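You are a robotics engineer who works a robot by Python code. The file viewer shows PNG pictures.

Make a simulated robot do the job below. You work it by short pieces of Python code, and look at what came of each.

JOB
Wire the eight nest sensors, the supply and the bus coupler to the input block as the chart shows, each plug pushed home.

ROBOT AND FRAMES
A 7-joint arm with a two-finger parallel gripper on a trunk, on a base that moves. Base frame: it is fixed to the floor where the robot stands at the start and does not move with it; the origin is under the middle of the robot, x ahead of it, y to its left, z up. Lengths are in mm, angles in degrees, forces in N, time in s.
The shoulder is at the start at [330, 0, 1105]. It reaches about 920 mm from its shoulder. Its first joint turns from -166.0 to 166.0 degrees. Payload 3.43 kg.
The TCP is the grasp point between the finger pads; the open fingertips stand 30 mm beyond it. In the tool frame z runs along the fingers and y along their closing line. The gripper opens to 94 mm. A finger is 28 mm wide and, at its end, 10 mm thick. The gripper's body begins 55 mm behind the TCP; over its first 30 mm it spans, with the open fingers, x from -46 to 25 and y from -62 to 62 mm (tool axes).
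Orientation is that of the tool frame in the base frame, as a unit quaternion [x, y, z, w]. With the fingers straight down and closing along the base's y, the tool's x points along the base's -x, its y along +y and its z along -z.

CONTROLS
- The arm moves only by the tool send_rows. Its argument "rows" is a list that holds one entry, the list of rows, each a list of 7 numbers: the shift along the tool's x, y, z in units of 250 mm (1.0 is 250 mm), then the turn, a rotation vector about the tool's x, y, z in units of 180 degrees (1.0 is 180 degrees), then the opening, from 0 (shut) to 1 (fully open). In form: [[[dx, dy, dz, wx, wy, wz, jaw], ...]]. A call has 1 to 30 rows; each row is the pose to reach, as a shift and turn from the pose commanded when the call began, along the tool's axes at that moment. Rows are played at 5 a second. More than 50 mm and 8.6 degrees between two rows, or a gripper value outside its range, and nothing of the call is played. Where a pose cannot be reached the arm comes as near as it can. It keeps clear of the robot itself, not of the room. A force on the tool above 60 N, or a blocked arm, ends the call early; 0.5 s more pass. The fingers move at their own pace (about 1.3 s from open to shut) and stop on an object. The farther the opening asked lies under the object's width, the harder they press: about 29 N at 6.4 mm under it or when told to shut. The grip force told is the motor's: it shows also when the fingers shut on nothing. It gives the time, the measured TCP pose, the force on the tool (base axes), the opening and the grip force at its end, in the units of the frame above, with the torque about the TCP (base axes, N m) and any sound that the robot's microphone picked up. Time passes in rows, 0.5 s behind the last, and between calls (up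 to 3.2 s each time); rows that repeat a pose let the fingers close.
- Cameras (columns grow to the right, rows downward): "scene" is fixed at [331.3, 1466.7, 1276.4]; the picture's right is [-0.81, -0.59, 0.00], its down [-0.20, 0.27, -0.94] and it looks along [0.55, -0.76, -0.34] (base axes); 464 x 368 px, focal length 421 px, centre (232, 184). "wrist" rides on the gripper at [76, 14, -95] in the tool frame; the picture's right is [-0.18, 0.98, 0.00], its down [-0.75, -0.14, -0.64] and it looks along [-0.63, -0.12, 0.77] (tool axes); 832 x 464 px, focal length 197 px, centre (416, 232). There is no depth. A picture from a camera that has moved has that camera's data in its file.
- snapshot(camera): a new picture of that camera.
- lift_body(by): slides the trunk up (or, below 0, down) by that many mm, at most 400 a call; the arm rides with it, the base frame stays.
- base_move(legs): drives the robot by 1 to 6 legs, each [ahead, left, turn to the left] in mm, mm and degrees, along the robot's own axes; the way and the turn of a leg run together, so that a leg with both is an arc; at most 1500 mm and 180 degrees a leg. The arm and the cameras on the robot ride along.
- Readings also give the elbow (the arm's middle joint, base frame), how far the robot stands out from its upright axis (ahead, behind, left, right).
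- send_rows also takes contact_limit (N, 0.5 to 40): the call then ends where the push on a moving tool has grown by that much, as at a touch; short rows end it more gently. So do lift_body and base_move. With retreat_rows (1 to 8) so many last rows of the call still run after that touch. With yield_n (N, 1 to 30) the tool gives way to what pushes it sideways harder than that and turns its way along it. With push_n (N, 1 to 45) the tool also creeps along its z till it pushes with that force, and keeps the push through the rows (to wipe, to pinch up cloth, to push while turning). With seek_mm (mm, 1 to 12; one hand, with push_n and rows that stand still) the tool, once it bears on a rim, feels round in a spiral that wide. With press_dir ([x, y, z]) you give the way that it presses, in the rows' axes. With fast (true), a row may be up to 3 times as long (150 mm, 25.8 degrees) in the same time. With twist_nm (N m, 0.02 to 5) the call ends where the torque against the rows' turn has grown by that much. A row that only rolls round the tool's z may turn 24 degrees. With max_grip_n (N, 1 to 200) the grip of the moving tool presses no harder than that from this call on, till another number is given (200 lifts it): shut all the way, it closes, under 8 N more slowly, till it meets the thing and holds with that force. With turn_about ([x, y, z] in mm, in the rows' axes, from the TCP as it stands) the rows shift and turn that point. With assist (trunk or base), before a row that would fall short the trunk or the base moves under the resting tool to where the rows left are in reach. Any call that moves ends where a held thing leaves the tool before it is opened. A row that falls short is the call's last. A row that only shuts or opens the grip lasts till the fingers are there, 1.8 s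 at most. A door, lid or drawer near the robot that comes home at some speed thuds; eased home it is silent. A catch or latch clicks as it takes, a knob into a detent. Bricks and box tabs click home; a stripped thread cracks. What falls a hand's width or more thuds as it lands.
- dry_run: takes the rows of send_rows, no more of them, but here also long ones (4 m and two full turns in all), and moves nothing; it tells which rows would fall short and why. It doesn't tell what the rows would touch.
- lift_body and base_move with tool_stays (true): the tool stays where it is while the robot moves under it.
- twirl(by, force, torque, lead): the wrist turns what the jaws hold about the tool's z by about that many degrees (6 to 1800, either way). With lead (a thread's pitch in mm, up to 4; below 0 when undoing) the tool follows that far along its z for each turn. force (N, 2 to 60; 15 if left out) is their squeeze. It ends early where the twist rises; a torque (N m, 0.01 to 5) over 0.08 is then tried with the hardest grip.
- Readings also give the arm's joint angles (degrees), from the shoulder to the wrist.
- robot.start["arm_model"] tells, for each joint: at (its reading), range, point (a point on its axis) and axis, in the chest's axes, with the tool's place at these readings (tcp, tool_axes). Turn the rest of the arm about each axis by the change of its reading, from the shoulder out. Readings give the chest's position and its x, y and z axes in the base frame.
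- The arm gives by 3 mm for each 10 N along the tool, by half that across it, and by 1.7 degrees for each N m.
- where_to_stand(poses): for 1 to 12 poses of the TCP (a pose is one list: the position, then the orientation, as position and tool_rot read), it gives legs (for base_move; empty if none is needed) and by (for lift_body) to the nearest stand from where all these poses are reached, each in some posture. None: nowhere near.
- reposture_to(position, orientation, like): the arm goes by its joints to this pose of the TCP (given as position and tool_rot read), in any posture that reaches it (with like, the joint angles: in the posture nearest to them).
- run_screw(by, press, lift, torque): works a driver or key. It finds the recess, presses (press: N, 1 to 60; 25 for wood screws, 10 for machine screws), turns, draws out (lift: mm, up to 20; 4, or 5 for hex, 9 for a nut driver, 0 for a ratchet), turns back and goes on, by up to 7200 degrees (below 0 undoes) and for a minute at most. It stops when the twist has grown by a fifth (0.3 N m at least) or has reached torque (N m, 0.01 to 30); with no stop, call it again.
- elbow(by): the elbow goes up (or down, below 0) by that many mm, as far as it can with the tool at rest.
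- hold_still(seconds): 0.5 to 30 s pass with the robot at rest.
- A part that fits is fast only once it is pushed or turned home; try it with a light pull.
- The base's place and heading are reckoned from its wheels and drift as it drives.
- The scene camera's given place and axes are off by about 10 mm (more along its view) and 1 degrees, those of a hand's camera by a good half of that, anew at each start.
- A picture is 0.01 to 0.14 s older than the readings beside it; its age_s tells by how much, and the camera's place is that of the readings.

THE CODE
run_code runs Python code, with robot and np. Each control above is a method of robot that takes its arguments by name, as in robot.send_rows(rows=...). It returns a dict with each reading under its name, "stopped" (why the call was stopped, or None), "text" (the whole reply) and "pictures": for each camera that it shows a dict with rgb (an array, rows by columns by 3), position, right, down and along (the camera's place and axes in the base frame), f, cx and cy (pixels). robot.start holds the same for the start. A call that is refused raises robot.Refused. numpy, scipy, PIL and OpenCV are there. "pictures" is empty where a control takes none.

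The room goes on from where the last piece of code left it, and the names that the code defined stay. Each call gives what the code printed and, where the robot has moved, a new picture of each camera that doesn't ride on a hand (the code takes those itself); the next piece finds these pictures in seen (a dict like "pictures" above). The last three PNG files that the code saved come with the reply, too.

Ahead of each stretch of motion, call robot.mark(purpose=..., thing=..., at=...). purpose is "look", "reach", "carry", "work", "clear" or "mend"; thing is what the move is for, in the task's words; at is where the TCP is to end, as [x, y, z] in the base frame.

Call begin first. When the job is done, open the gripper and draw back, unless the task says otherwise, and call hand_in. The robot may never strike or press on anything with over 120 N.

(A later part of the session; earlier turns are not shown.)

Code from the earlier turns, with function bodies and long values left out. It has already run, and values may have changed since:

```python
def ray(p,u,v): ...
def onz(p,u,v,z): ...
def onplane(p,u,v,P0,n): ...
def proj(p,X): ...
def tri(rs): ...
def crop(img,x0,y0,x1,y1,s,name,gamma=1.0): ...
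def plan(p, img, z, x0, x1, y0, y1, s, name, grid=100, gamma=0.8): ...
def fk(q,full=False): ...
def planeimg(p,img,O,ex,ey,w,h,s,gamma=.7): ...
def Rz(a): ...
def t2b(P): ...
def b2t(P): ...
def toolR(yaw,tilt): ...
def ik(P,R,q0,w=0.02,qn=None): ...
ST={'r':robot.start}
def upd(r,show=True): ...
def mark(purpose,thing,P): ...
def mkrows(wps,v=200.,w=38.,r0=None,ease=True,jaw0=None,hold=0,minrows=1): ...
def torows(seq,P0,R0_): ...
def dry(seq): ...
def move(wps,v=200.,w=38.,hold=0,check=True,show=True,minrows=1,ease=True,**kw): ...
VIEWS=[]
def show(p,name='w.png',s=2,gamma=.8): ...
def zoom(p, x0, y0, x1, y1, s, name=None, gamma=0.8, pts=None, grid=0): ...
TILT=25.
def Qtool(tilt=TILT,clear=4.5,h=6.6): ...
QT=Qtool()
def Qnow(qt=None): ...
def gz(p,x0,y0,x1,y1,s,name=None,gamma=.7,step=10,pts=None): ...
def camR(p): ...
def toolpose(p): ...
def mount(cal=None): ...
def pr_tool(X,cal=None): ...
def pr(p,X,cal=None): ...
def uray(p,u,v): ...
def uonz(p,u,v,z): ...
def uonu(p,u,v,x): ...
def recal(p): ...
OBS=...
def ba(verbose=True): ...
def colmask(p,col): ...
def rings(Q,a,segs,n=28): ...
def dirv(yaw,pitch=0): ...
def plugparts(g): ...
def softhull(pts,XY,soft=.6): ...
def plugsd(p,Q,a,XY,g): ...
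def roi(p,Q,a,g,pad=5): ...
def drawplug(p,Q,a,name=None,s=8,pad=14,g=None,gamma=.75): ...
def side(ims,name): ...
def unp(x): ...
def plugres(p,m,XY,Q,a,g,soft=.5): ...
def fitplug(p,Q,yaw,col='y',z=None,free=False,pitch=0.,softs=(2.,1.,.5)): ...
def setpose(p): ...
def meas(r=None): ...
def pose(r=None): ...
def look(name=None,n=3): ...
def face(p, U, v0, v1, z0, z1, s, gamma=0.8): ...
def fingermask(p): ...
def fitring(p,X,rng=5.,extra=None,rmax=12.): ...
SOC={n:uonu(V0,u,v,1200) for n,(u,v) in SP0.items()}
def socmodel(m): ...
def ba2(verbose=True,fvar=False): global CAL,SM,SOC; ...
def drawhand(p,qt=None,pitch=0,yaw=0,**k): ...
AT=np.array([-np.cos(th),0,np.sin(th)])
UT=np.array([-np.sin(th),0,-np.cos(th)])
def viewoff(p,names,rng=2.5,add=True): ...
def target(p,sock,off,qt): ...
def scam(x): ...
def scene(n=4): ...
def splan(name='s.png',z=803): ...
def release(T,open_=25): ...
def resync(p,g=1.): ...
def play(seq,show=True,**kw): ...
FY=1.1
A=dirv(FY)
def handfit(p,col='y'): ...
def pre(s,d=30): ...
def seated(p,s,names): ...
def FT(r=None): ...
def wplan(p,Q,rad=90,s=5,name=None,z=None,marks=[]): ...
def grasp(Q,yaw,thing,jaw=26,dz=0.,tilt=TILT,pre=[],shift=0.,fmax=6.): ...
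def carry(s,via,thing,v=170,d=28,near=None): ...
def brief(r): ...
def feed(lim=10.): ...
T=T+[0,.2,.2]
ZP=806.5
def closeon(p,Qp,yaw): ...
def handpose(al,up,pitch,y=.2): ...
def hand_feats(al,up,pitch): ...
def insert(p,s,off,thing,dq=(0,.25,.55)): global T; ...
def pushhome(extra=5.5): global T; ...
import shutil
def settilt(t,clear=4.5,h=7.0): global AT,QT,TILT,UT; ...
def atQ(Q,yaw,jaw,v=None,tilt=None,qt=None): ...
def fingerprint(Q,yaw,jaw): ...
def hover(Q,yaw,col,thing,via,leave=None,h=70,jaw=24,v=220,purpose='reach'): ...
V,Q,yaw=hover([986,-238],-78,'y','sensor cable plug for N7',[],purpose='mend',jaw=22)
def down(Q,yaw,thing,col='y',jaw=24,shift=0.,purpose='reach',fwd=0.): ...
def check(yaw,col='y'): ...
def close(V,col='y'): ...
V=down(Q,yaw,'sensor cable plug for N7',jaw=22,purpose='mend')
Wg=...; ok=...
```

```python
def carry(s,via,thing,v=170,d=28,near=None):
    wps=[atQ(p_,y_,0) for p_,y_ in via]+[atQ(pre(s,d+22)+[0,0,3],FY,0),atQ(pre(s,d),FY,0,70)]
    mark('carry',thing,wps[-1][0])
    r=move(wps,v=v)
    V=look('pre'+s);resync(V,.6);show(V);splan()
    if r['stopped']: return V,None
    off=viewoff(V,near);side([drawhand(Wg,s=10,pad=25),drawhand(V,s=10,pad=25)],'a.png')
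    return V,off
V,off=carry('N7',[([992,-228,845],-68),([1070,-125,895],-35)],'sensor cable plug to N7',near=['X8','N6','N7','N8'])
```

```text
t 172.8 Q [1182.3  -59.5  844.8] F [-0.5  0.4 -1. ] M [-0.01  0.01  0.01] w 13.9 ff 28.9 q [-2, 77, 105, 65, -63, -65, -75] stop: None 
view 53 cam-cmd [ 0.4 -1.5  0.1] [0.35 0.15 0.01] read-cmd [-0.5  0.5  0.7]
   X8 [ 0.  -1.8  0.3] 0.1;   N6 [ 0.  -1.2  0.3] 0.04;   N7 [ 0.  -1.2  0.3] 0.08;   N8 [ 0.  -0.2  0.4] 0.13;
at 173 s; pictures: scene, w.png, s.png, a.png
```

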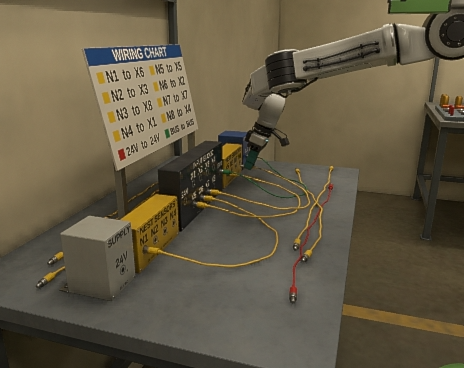

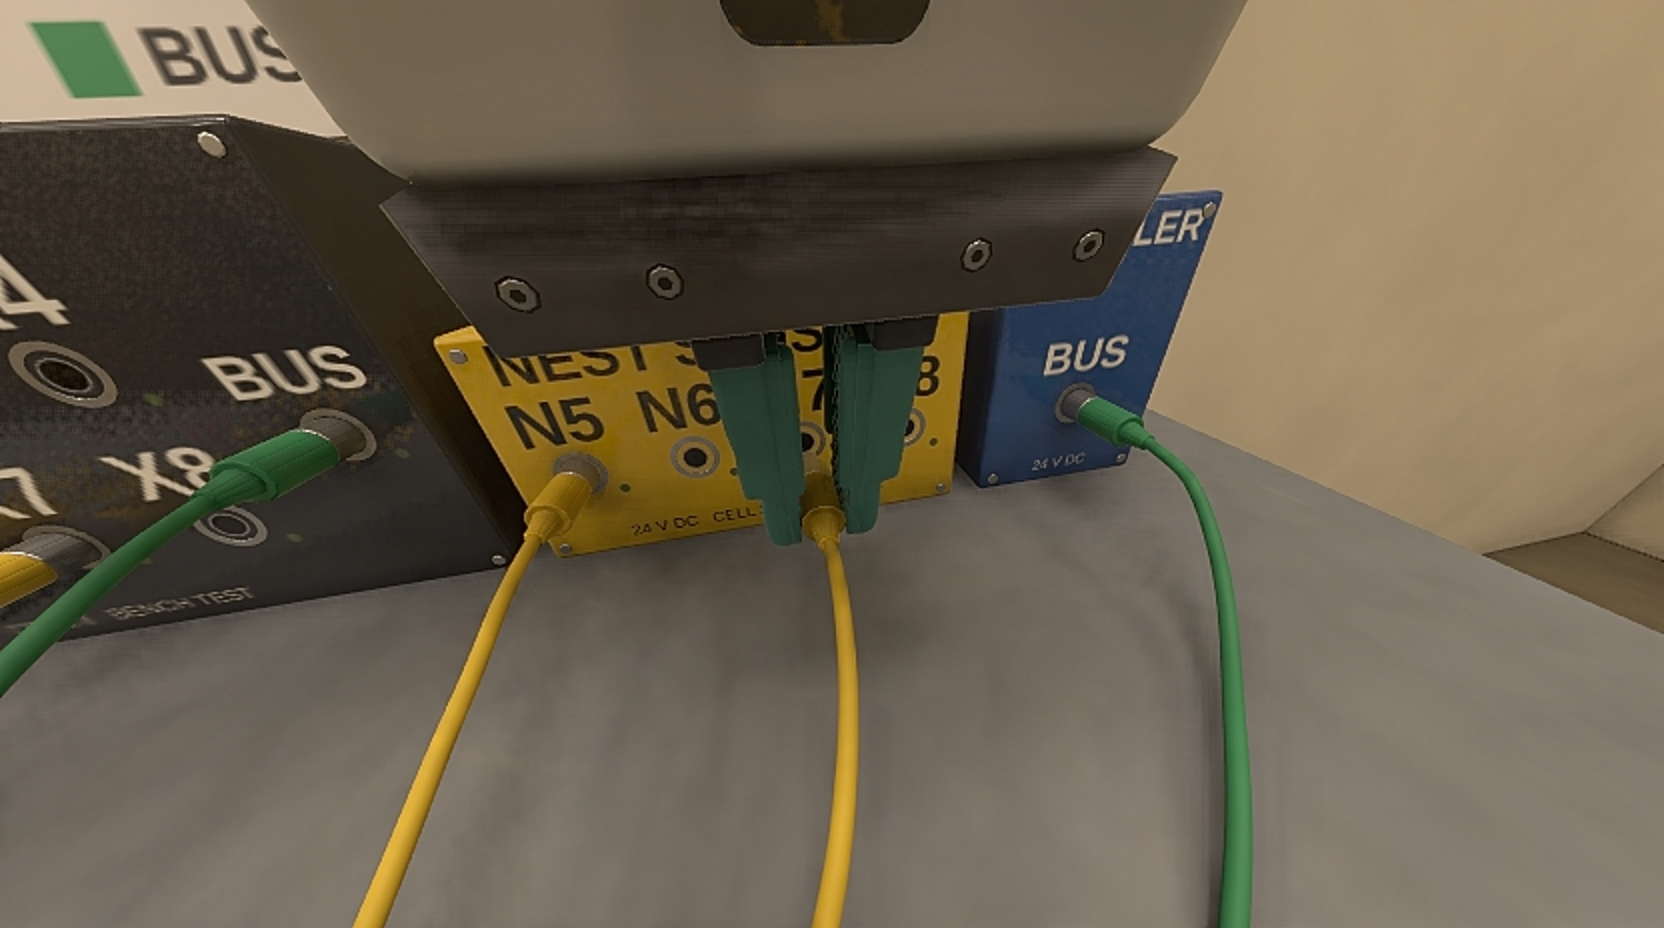

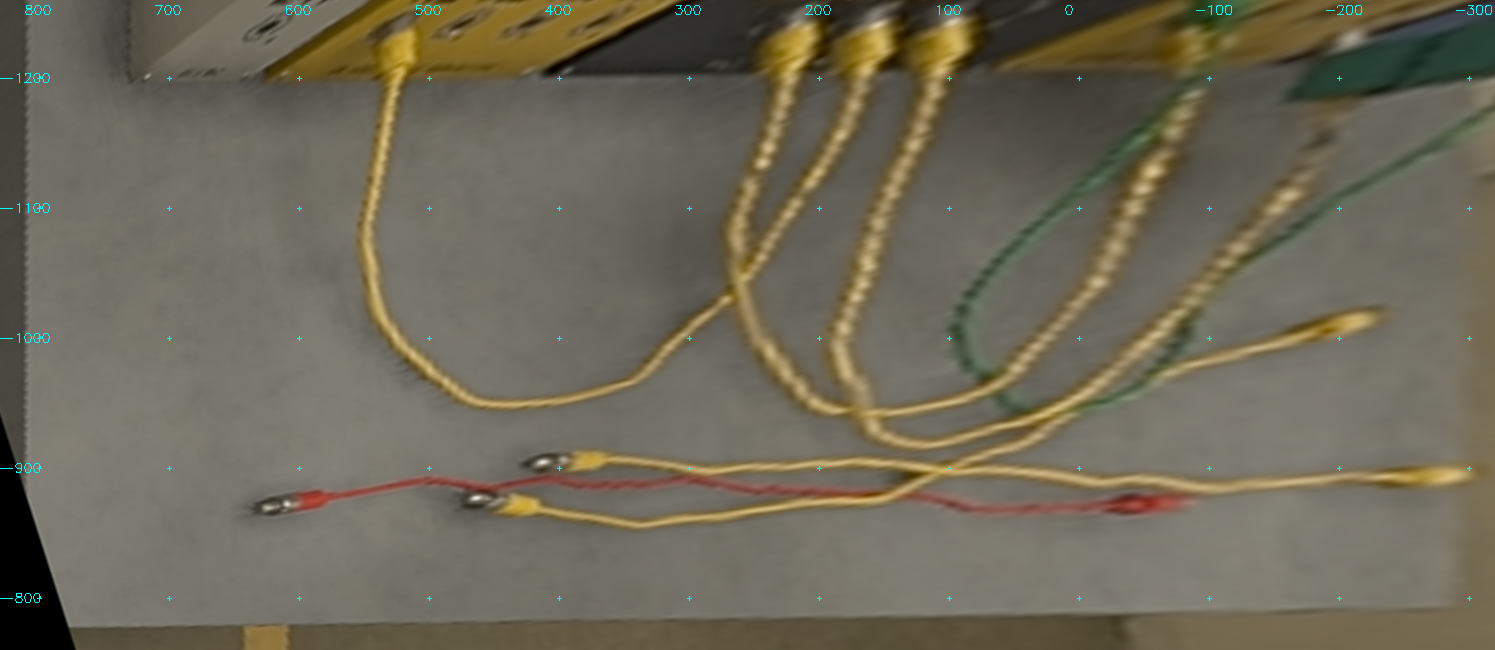

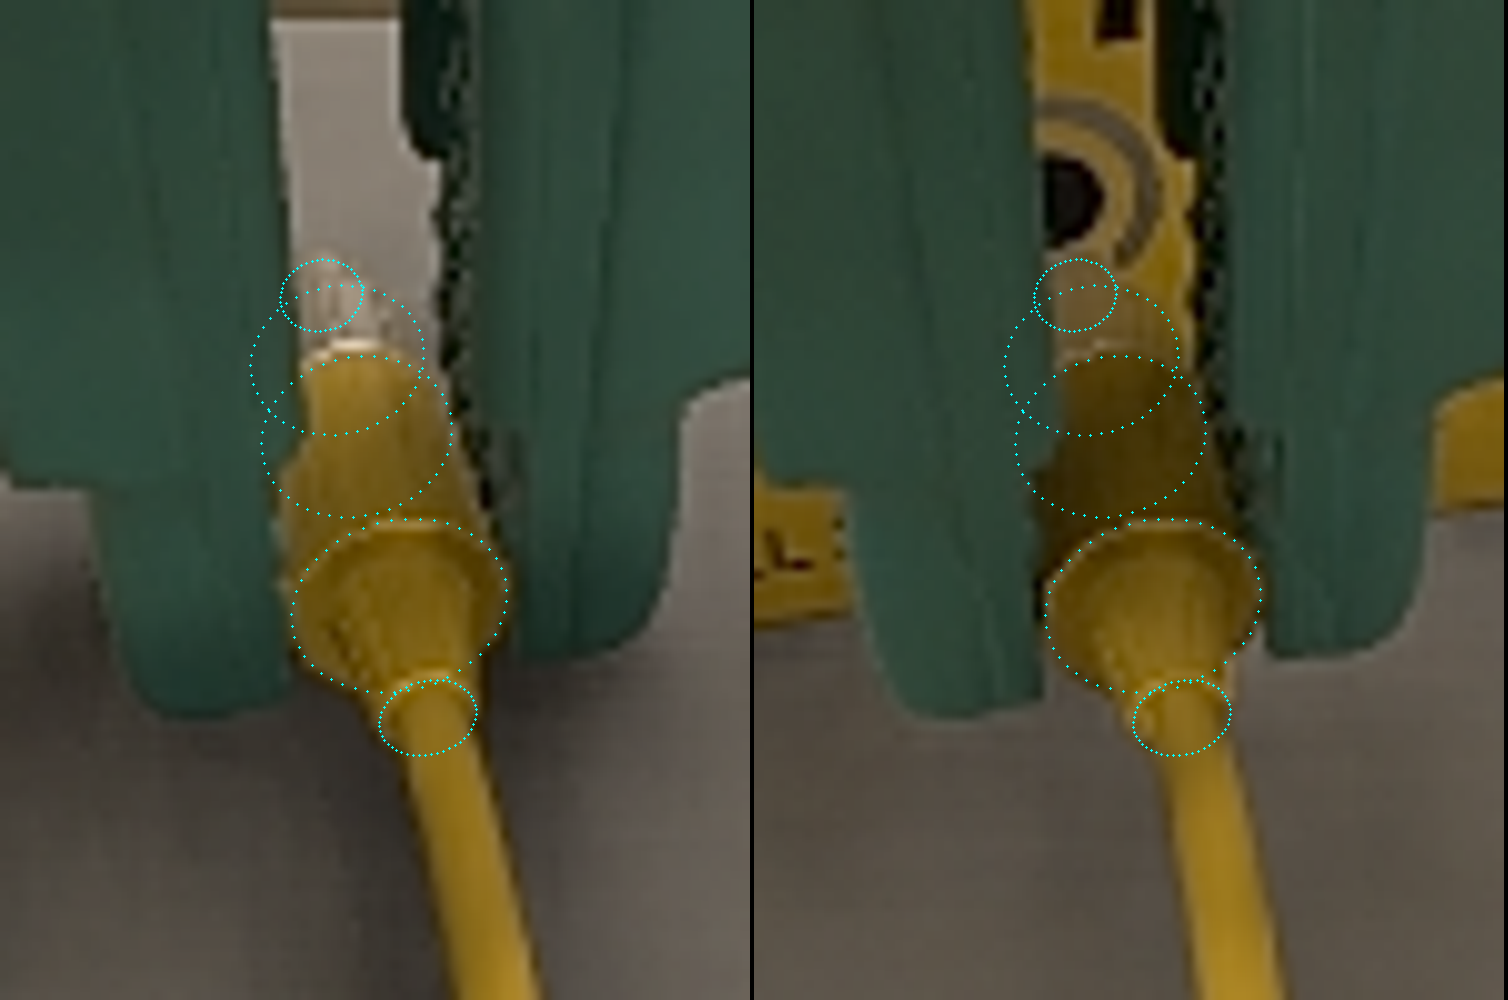

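```python
ok=insert(V,'N7',off,'sensor cable plug into N7',dq=(0,.2,.4))
V=look('homeN7');seated(V,'N7',['N6','N8','X8']);splan();drawhand(V,name='a.png',s=6,pad=25);
```

```text
T [1210.4  -59.9  844.3]
t 175.1 Q [1205.8  -60.9  844.6] F [-7.8  2.2  1.7] M [0.05 0.13 0.08] w 13.9 ff 28.9 q [-1, 76, 103, 60, -65, -64, -70] stop: None 
depth -4.6
t 176.2 Q [1210.1  -59.4  844.8] F [-10.1  -0.1  -0.8] M [0.06 0.25 0.  ] w 13.9 ff 29.1 q [0, 76, 102, 58, -65, -64, -68] stop: None {'heard': 'snap'}
t 176.9 Q [1210.1  -59.5  844.7] F [ 2.3 -2.2 -2.6] M [-0.07  0.04 -0.08] w 13.9 ff 28.7 q [0, 76, 104, 59, -65, -62, -70] stop: None {'mean force': [3.31, -0.97, -2.1]}
view 54 cam-cmd [ 0.4  0.1 -0.4] [-0.23 -0.01 -0.2 ] read-cmd [-0.   0.3  0.1]
   N6 [0.  0.2 0.3] 0.06;   N8 [0.  0.1 0.2] 0.07;   X8 [ 0.  -0.   0.7] 0.12;
seat offset along,left,up [0.2 0.1 0.4]
at 177 s; pictures: scene, s.png, a.png
```

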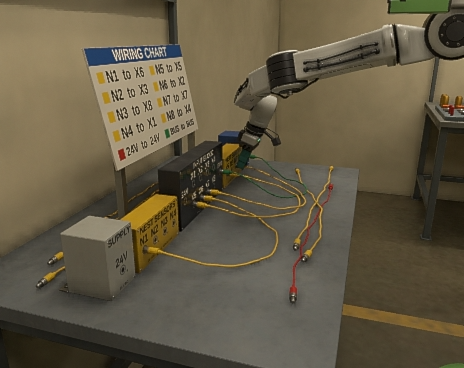

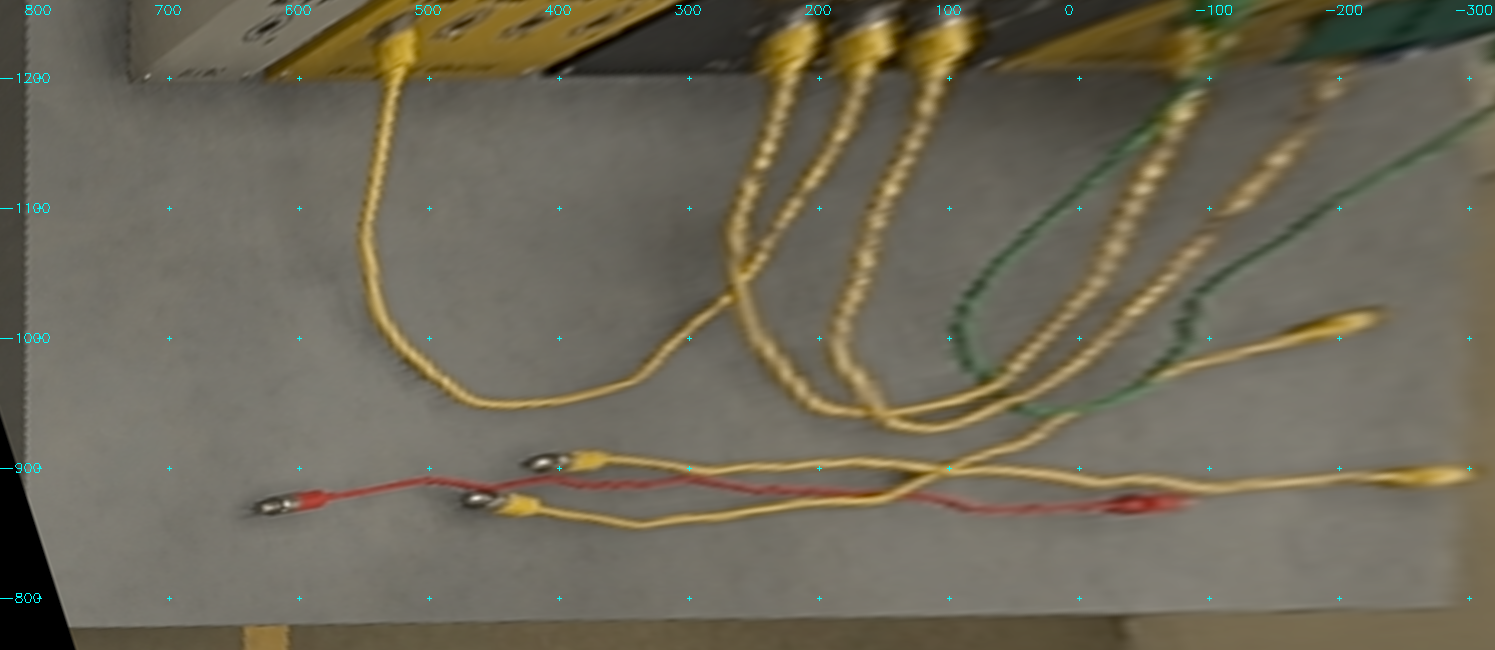

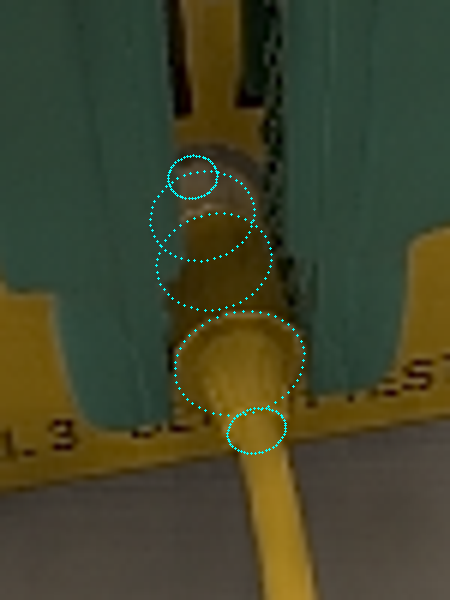

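```python
V,Q,yaw=hover([895,-277],-88,'y','sensor cable plug for N6',[([1090,-110,925],-25)],leave='sensor cable plug in N7')
```

```text
t 177.7 Q [1212.9  -59.4  846.3] F [-0.1 -0.1  0.5] M [-0.02  0.02  0.  ] w 24.7 ff 0.0 q [0, 76, 104, 58, -66, -62, -69] stop: None 
t 181.4 Q [ 892.3 -266.8  875.5] F [0.7 0.3 0. ] M [0.03 0.01 0.04] w 25.7 ff 0.0 q [13, 79, 107, 84, -75, -53, -14] stop: None 
view 55 cam-cmd [-0.8 -0.5 -1.6] [-0.17 -0.13 -0.07] read-cmd [-2.3  0.3 -1.1]
plug [ 896.6 -281.7  806.5] yaw -90.3 pitch 0.0 rms 0.091
at 181 s; pictures: scene, w.png, s.png, a.png
```

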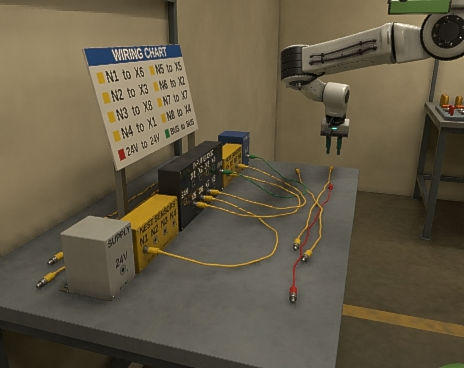

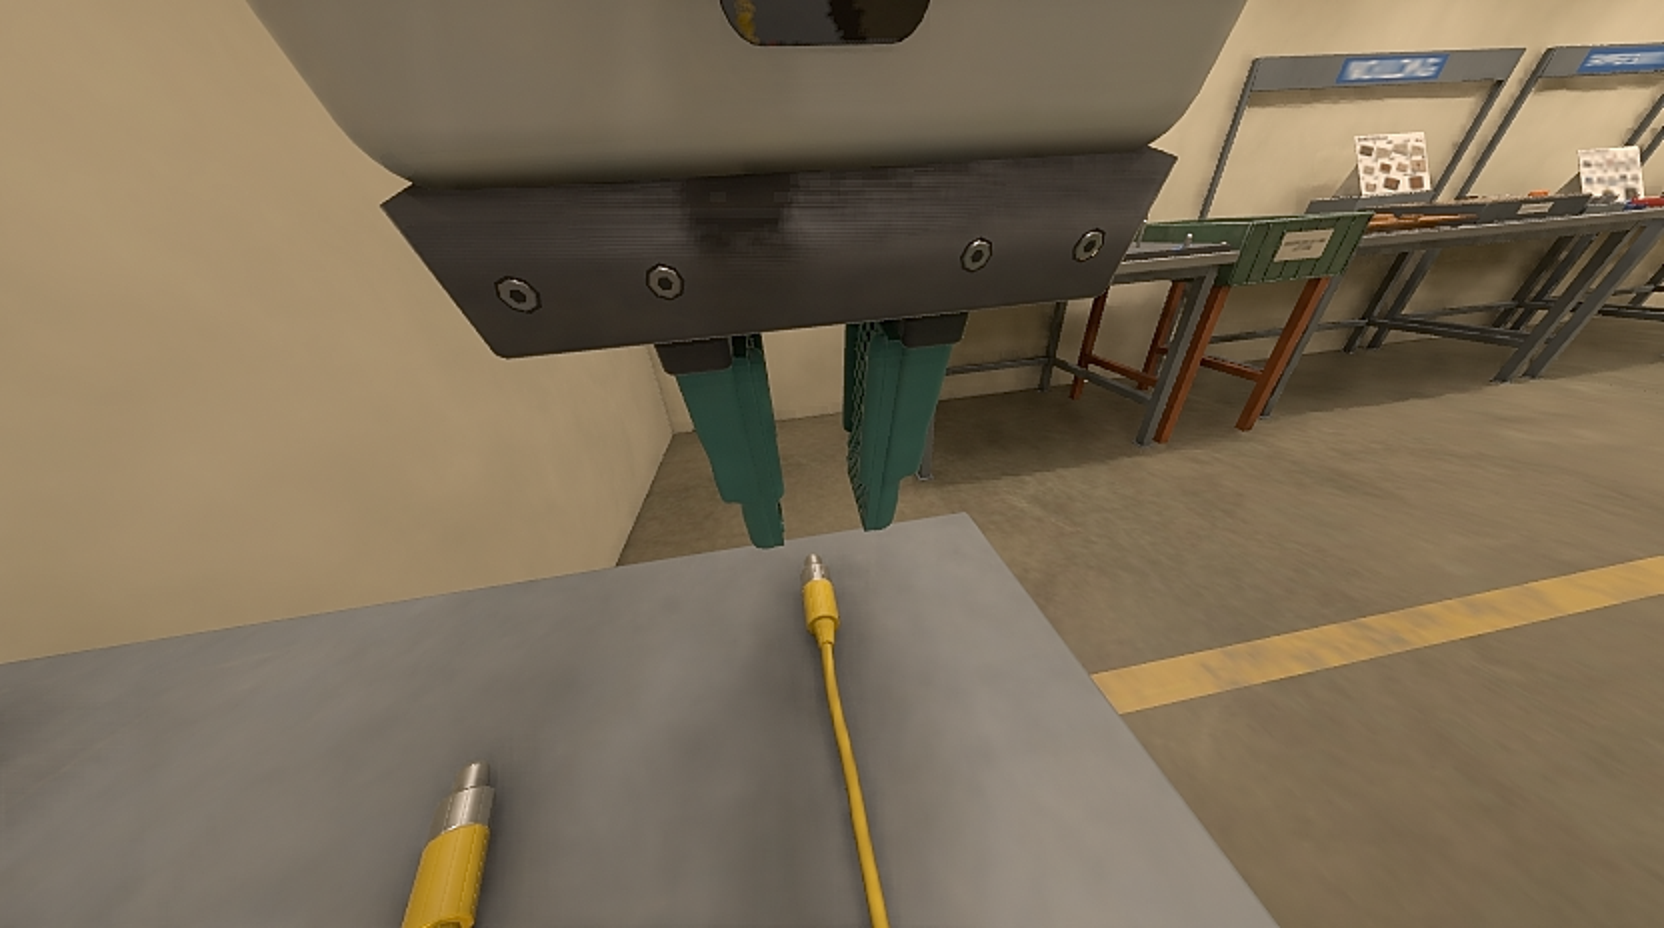

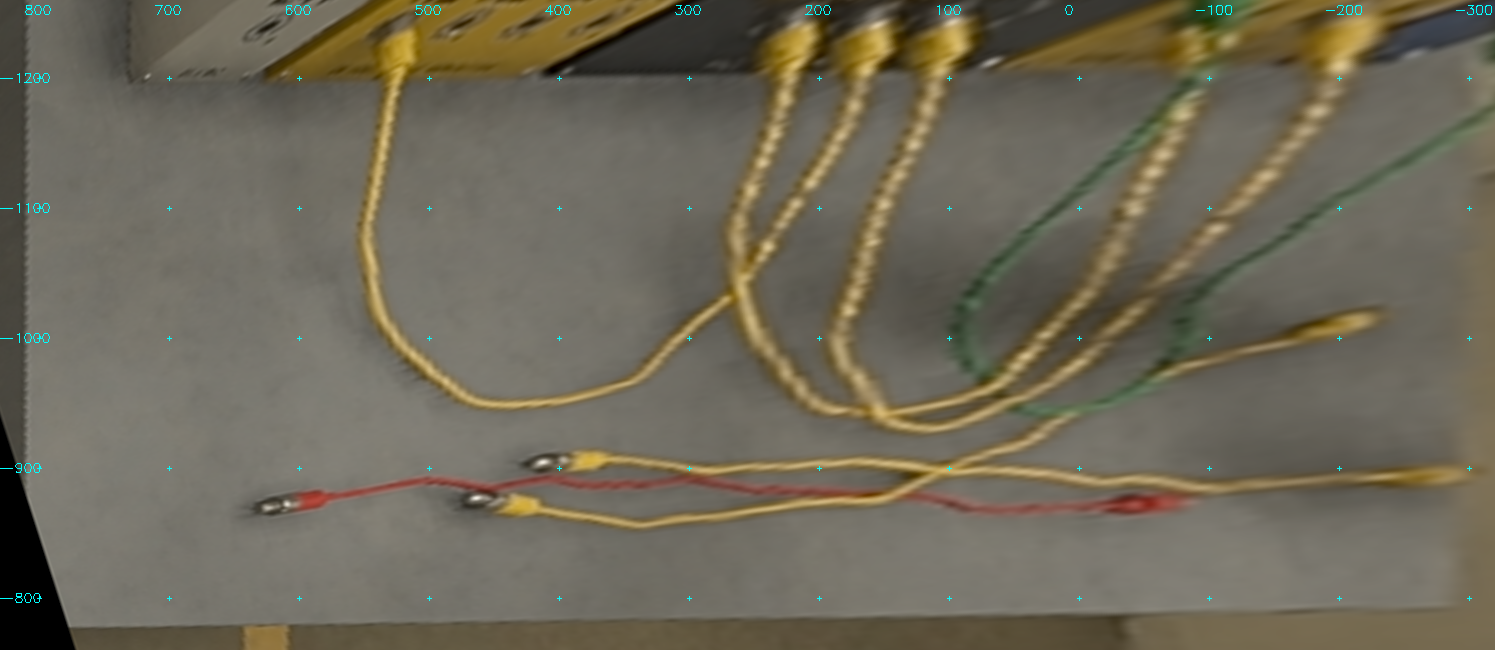

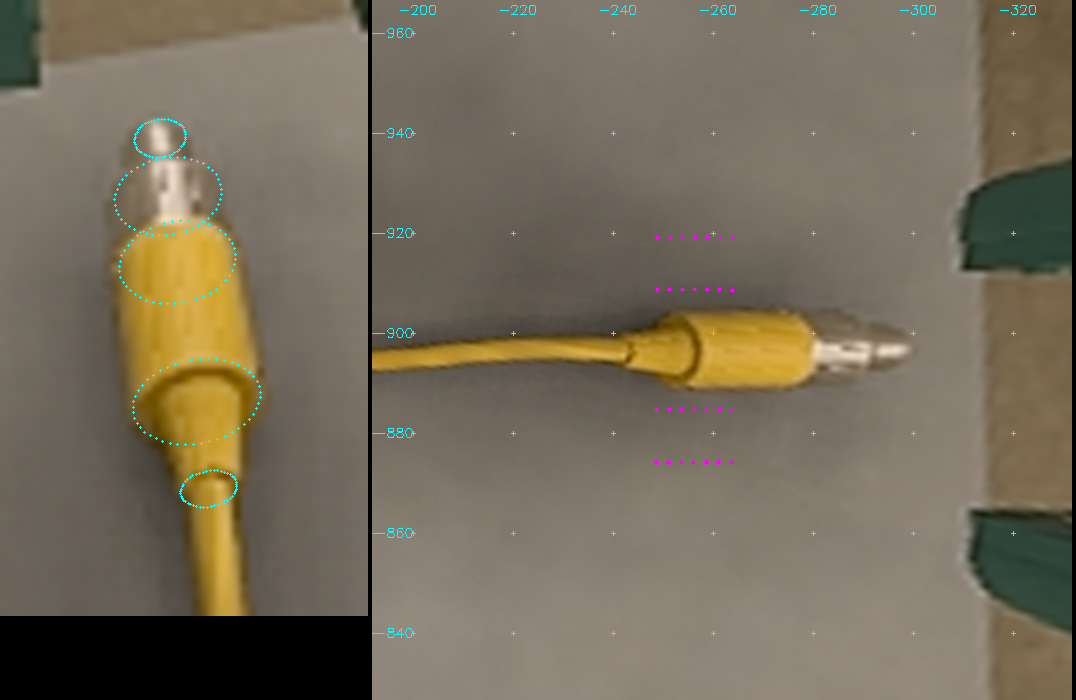

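```python
V=down(Q,yaw,'sensor cable plug for N6')
ok=False
if V['fit'][2]<7: ok,Wg=close(V)
if ok: V,off=carry('N6',[([900,-275,845],-88),([1010,-140,925],-48),([1120,-25,885],-6)],'sensor cable plug to N6',near=['X8','N6','N8'])
```

```text
t 183.2 Q [ 896.7 -280.3  807.5] F [ 0.7 -0.7  1.8] M [0.03 0.   0.02] w 24.1 ff 0.0 q [17, 72, 109, 72, -76, -48, -5] stop: None {'mean force': [-0.08, 0.19, 1.41]}
view 56 cam-cmd [2.3 1.1 2.3] [ 0.25 -0.06  0.06] read-cmd [0.1 1.4 2. ]
plug [ 897.7 -280.8  807.6] yaw -90.3 pitch 0.0 rms 0.097
Fz 1.4  plug along 0.3 left -1.2 dyaw -0.1
t 184.5 Q [ 896.7 -281.   807.4] F [0.9 0.  0.5] M [-0.04  0.    0.01] w 13.8 ff 29.3 q [17, 72, 109, 72, -76, -48, -6] stop: None {'mean force': [0.4, 0.18, 1.33]}
view 57 cam-cmd [2.1 0.5 2.2] [ 0.19 -0.09  0.24] read-cmd [1.2 0.9 1.9]
t 188.5 Q [1181.3  -11.4  845.4] F [-0.7  0.  -0.8] M [ 0.01 -0.01  0.04] w 13.8 ff 28.9 q [-9, 78, 106, 73, -62, -65, -76] stop: None 
view 58 cam-cmd [-0.3  1.6  0.3] [ 0.31 -0.03  0.37] read-cmd [-0.6  0.6  1.2]
   X8 [ 0.   1.6 -0.7] 0.09;   N6 [ 0.   1.1 -0.5] 0.1;   N8 [ 0.   0.9 -0.5] 0.02;
at 189 s; pictures: scene, w.png, s.png, a.png
```

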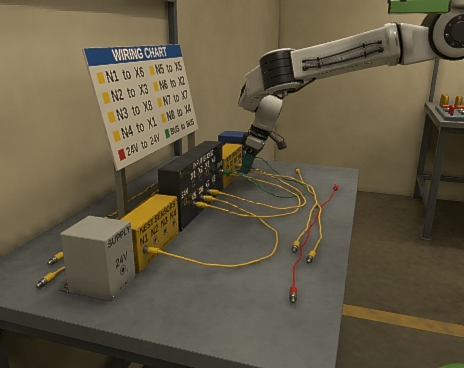

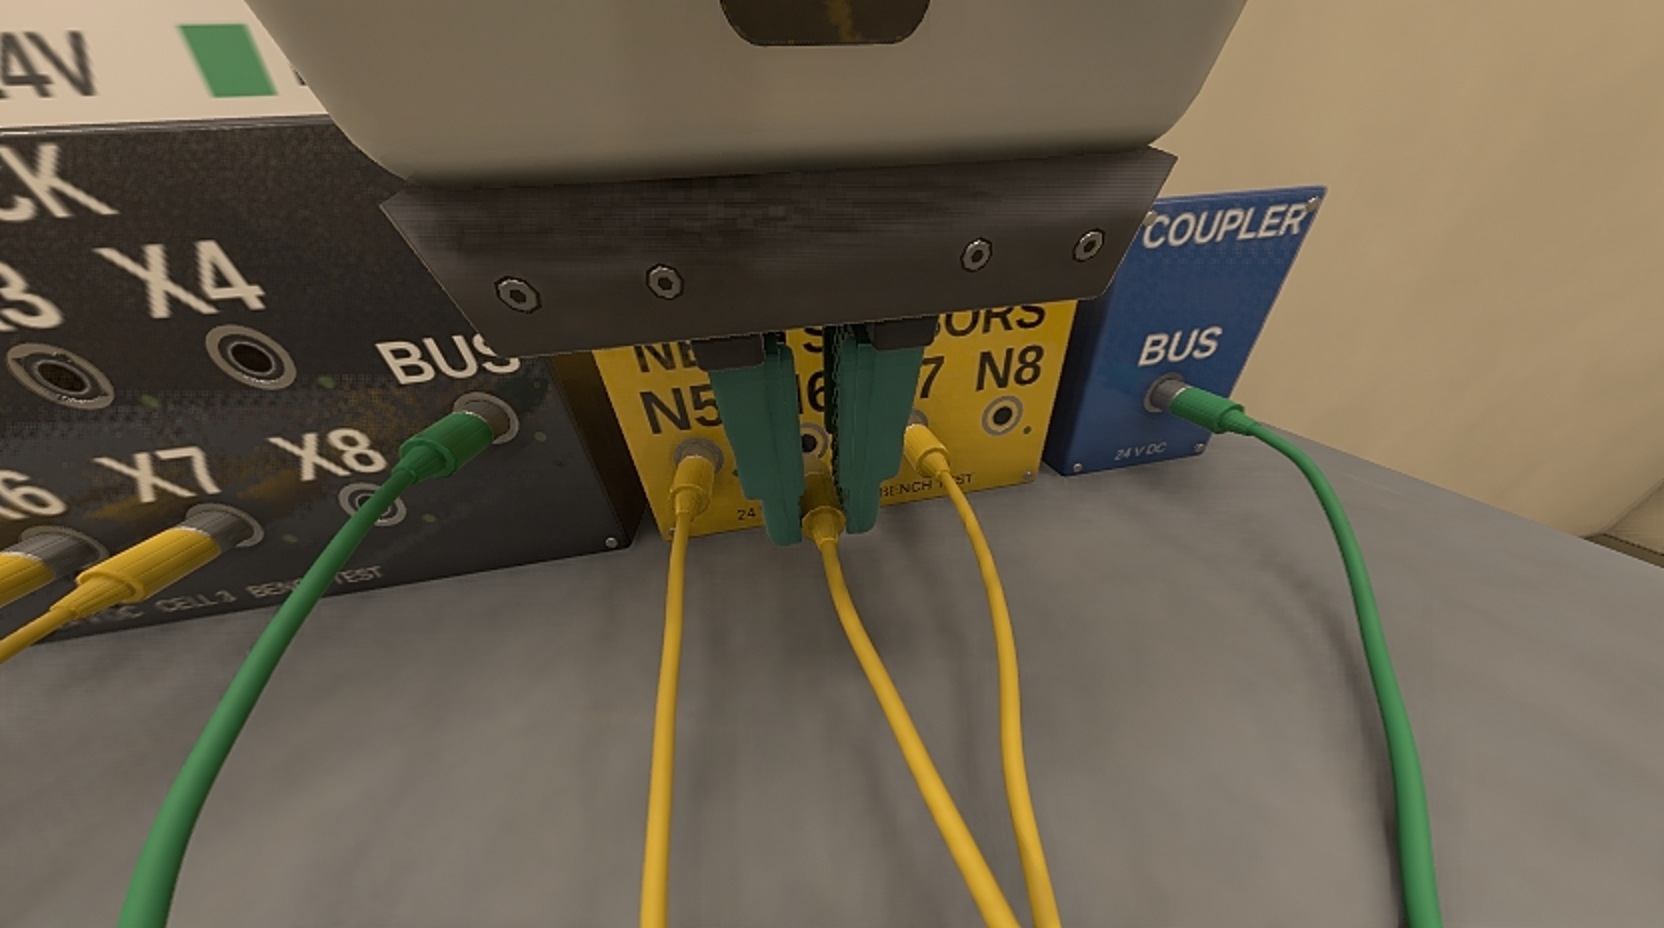

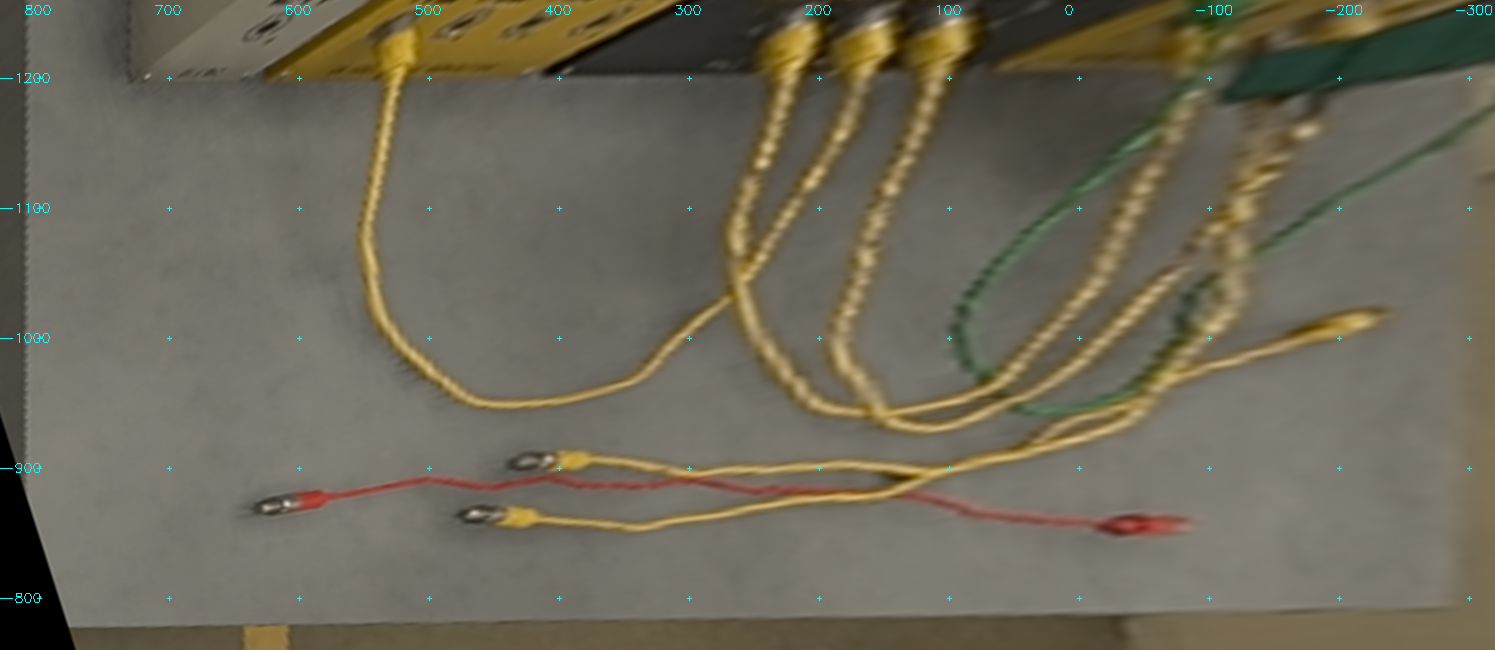

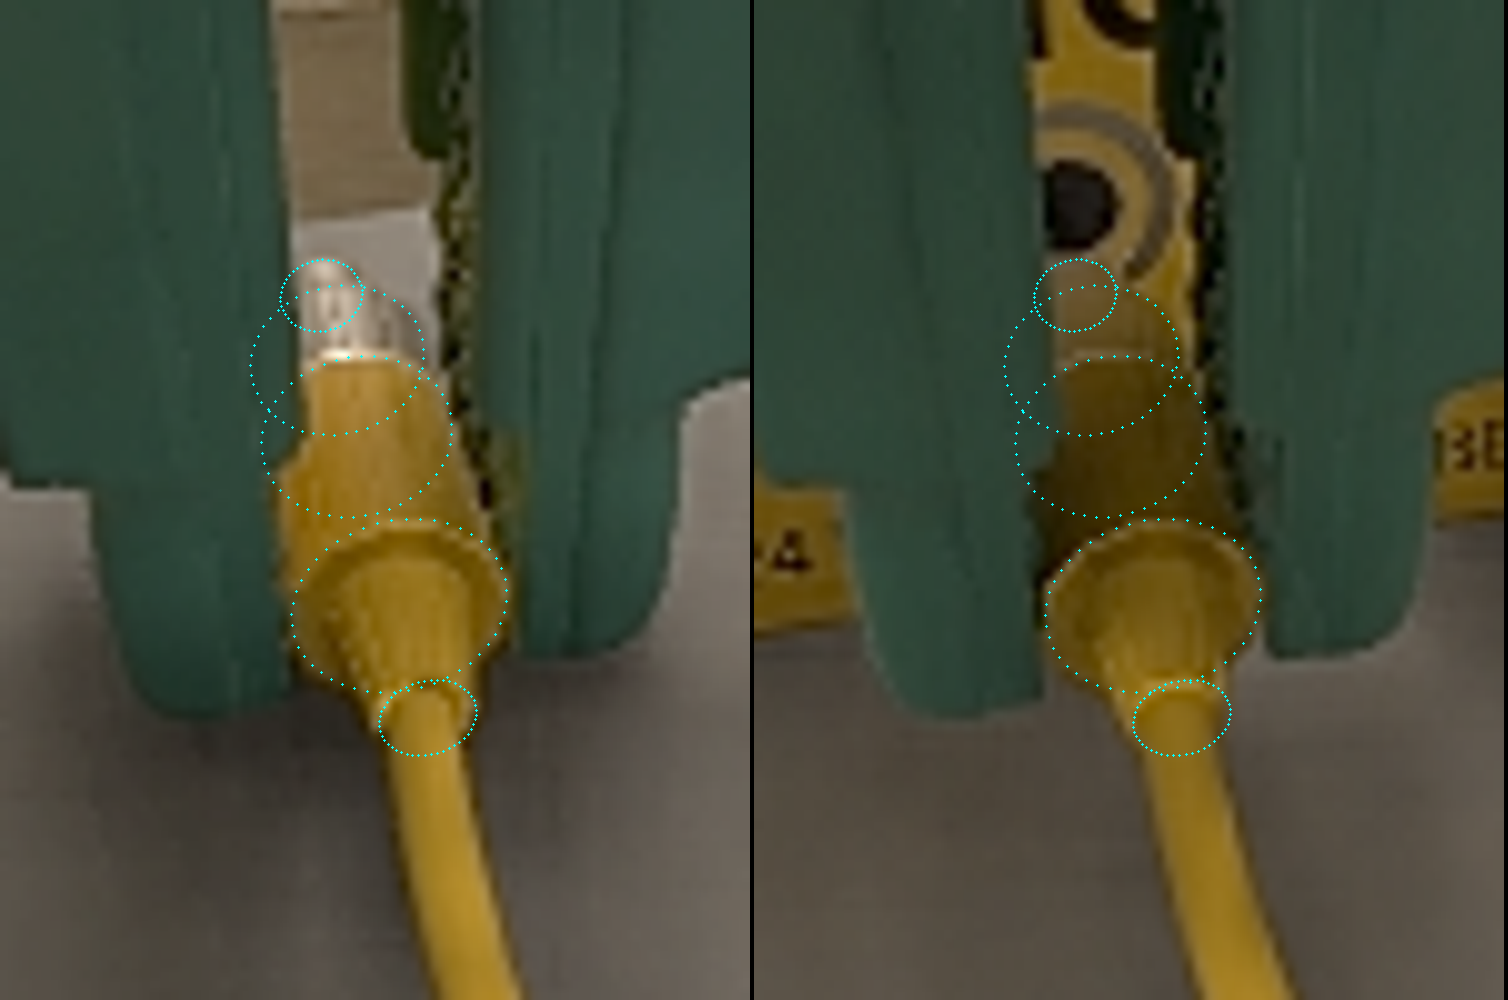

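```python
ok=insert(V,'N6',off,'sensor cable plug into N6',dq=(0,.2,.05))
V=look('homeN6');seated(V,'N6',['N8','X8']);splan();drawhand(V,name='a.png',s=6,pad=25);
```

```text
T [1209.9  -11.9  843.8]
t 190.6 Q [1204.4  -11.2  844.4] F [-8.3  0.1 -0.7] M [-0.02  0.21  0.04] w 13.8 ff 29.0 q [-8, 78, 106, 67, -65, -63, -71] stop: None 
depth -5.5
t 191.7 Q [1210.   -11.5  844.4] F [-16.3   3.3   3.9] M [0.08 0.22 0.12] w 13.8 ff 28.8 q [-8, 77, 106, 66, -65, -63, -69] stop: None {'heard': 'snap'}
t 192.4 Q [1209.9  -11.3  844.4] F [ 3.2 -0.8 -0.7] M [-0.02  0.01 -0.01] w 13.8 ff 28.3 q [-8, 77, 106, 67, -64, -62, -70] stop: None {'mean force': [2.07, -0.09, -0.82]}
view 59 cam-cmd [2.6 0.9 0.3] [-0.15 -0.34 -0.24] read-cmd [2.1 0.8 0.6]
   N8 [0.  0.6 0. ] 0.04;   X8 [0.  0.  0.5] 0.1;
seat offset along,left,up [-0.6 -0.2  0.4]
at 192 s; pictures: scene, s.png, a.png
```

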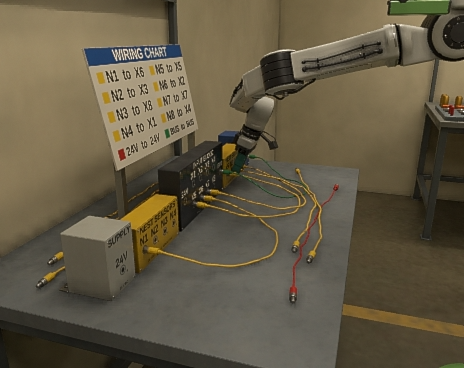

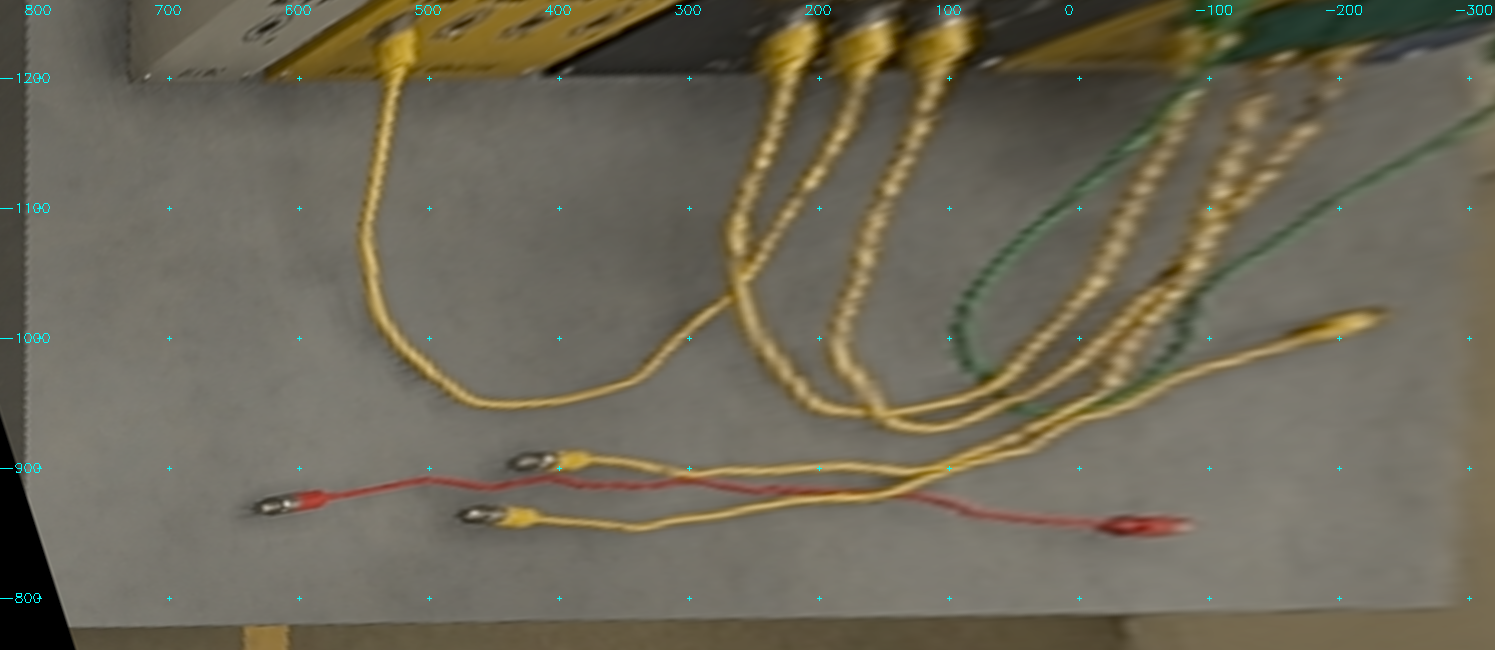

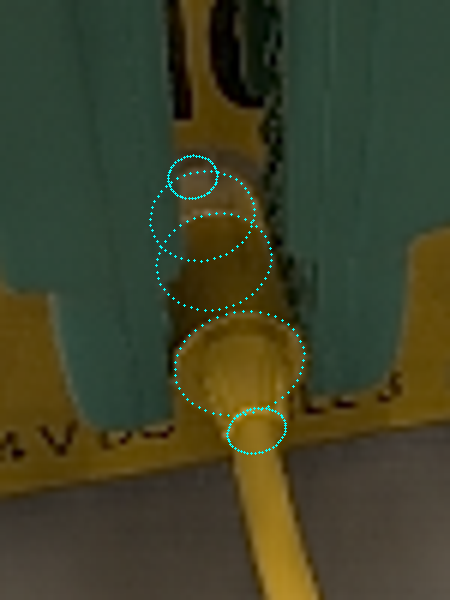

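```python
V,Q,yaw=hover([906,420],92,'y','sensor cable plug for X2',[([1090,60,945],15),([970,290,925],65)],leave='sensor cable plug in N6',jaw=19)
wplan(V,Q-dirv(yaw)*25,55,9,'b.png',z=802,marks=fingerprint(Q,yaw,19));
```

```text
t 193.2 Q [1210.9  -11.2  843.8] F [ 0.6 -0.8  0.3] M [ 0.01 -0.01  0.  ] w 24.8 ff 0.1 q [-8, 77, 106, 67, -64, -62, -70] stop: None 
t 197.4 Q [906.1 412.2 876.7] F [ 0.3 -0.2 -0.6] M [ 0.03 -0.02  0.04] w 25.9 ff 0.0 q [-72, 82, 117, 124, -57, -90, -150] stop: None 
view 60 cam-cmd [ 0.4 -0.1 -0.1] [-0.1  -0.05 -0.08] read-cmd [-0.3  2.2  0.2]
plug [905.5 419.3 806.5] yaw 92.8 pitch 0.0 rms 0.085
at 197 s; pictures: scene, s.png, a.png, b.png
```

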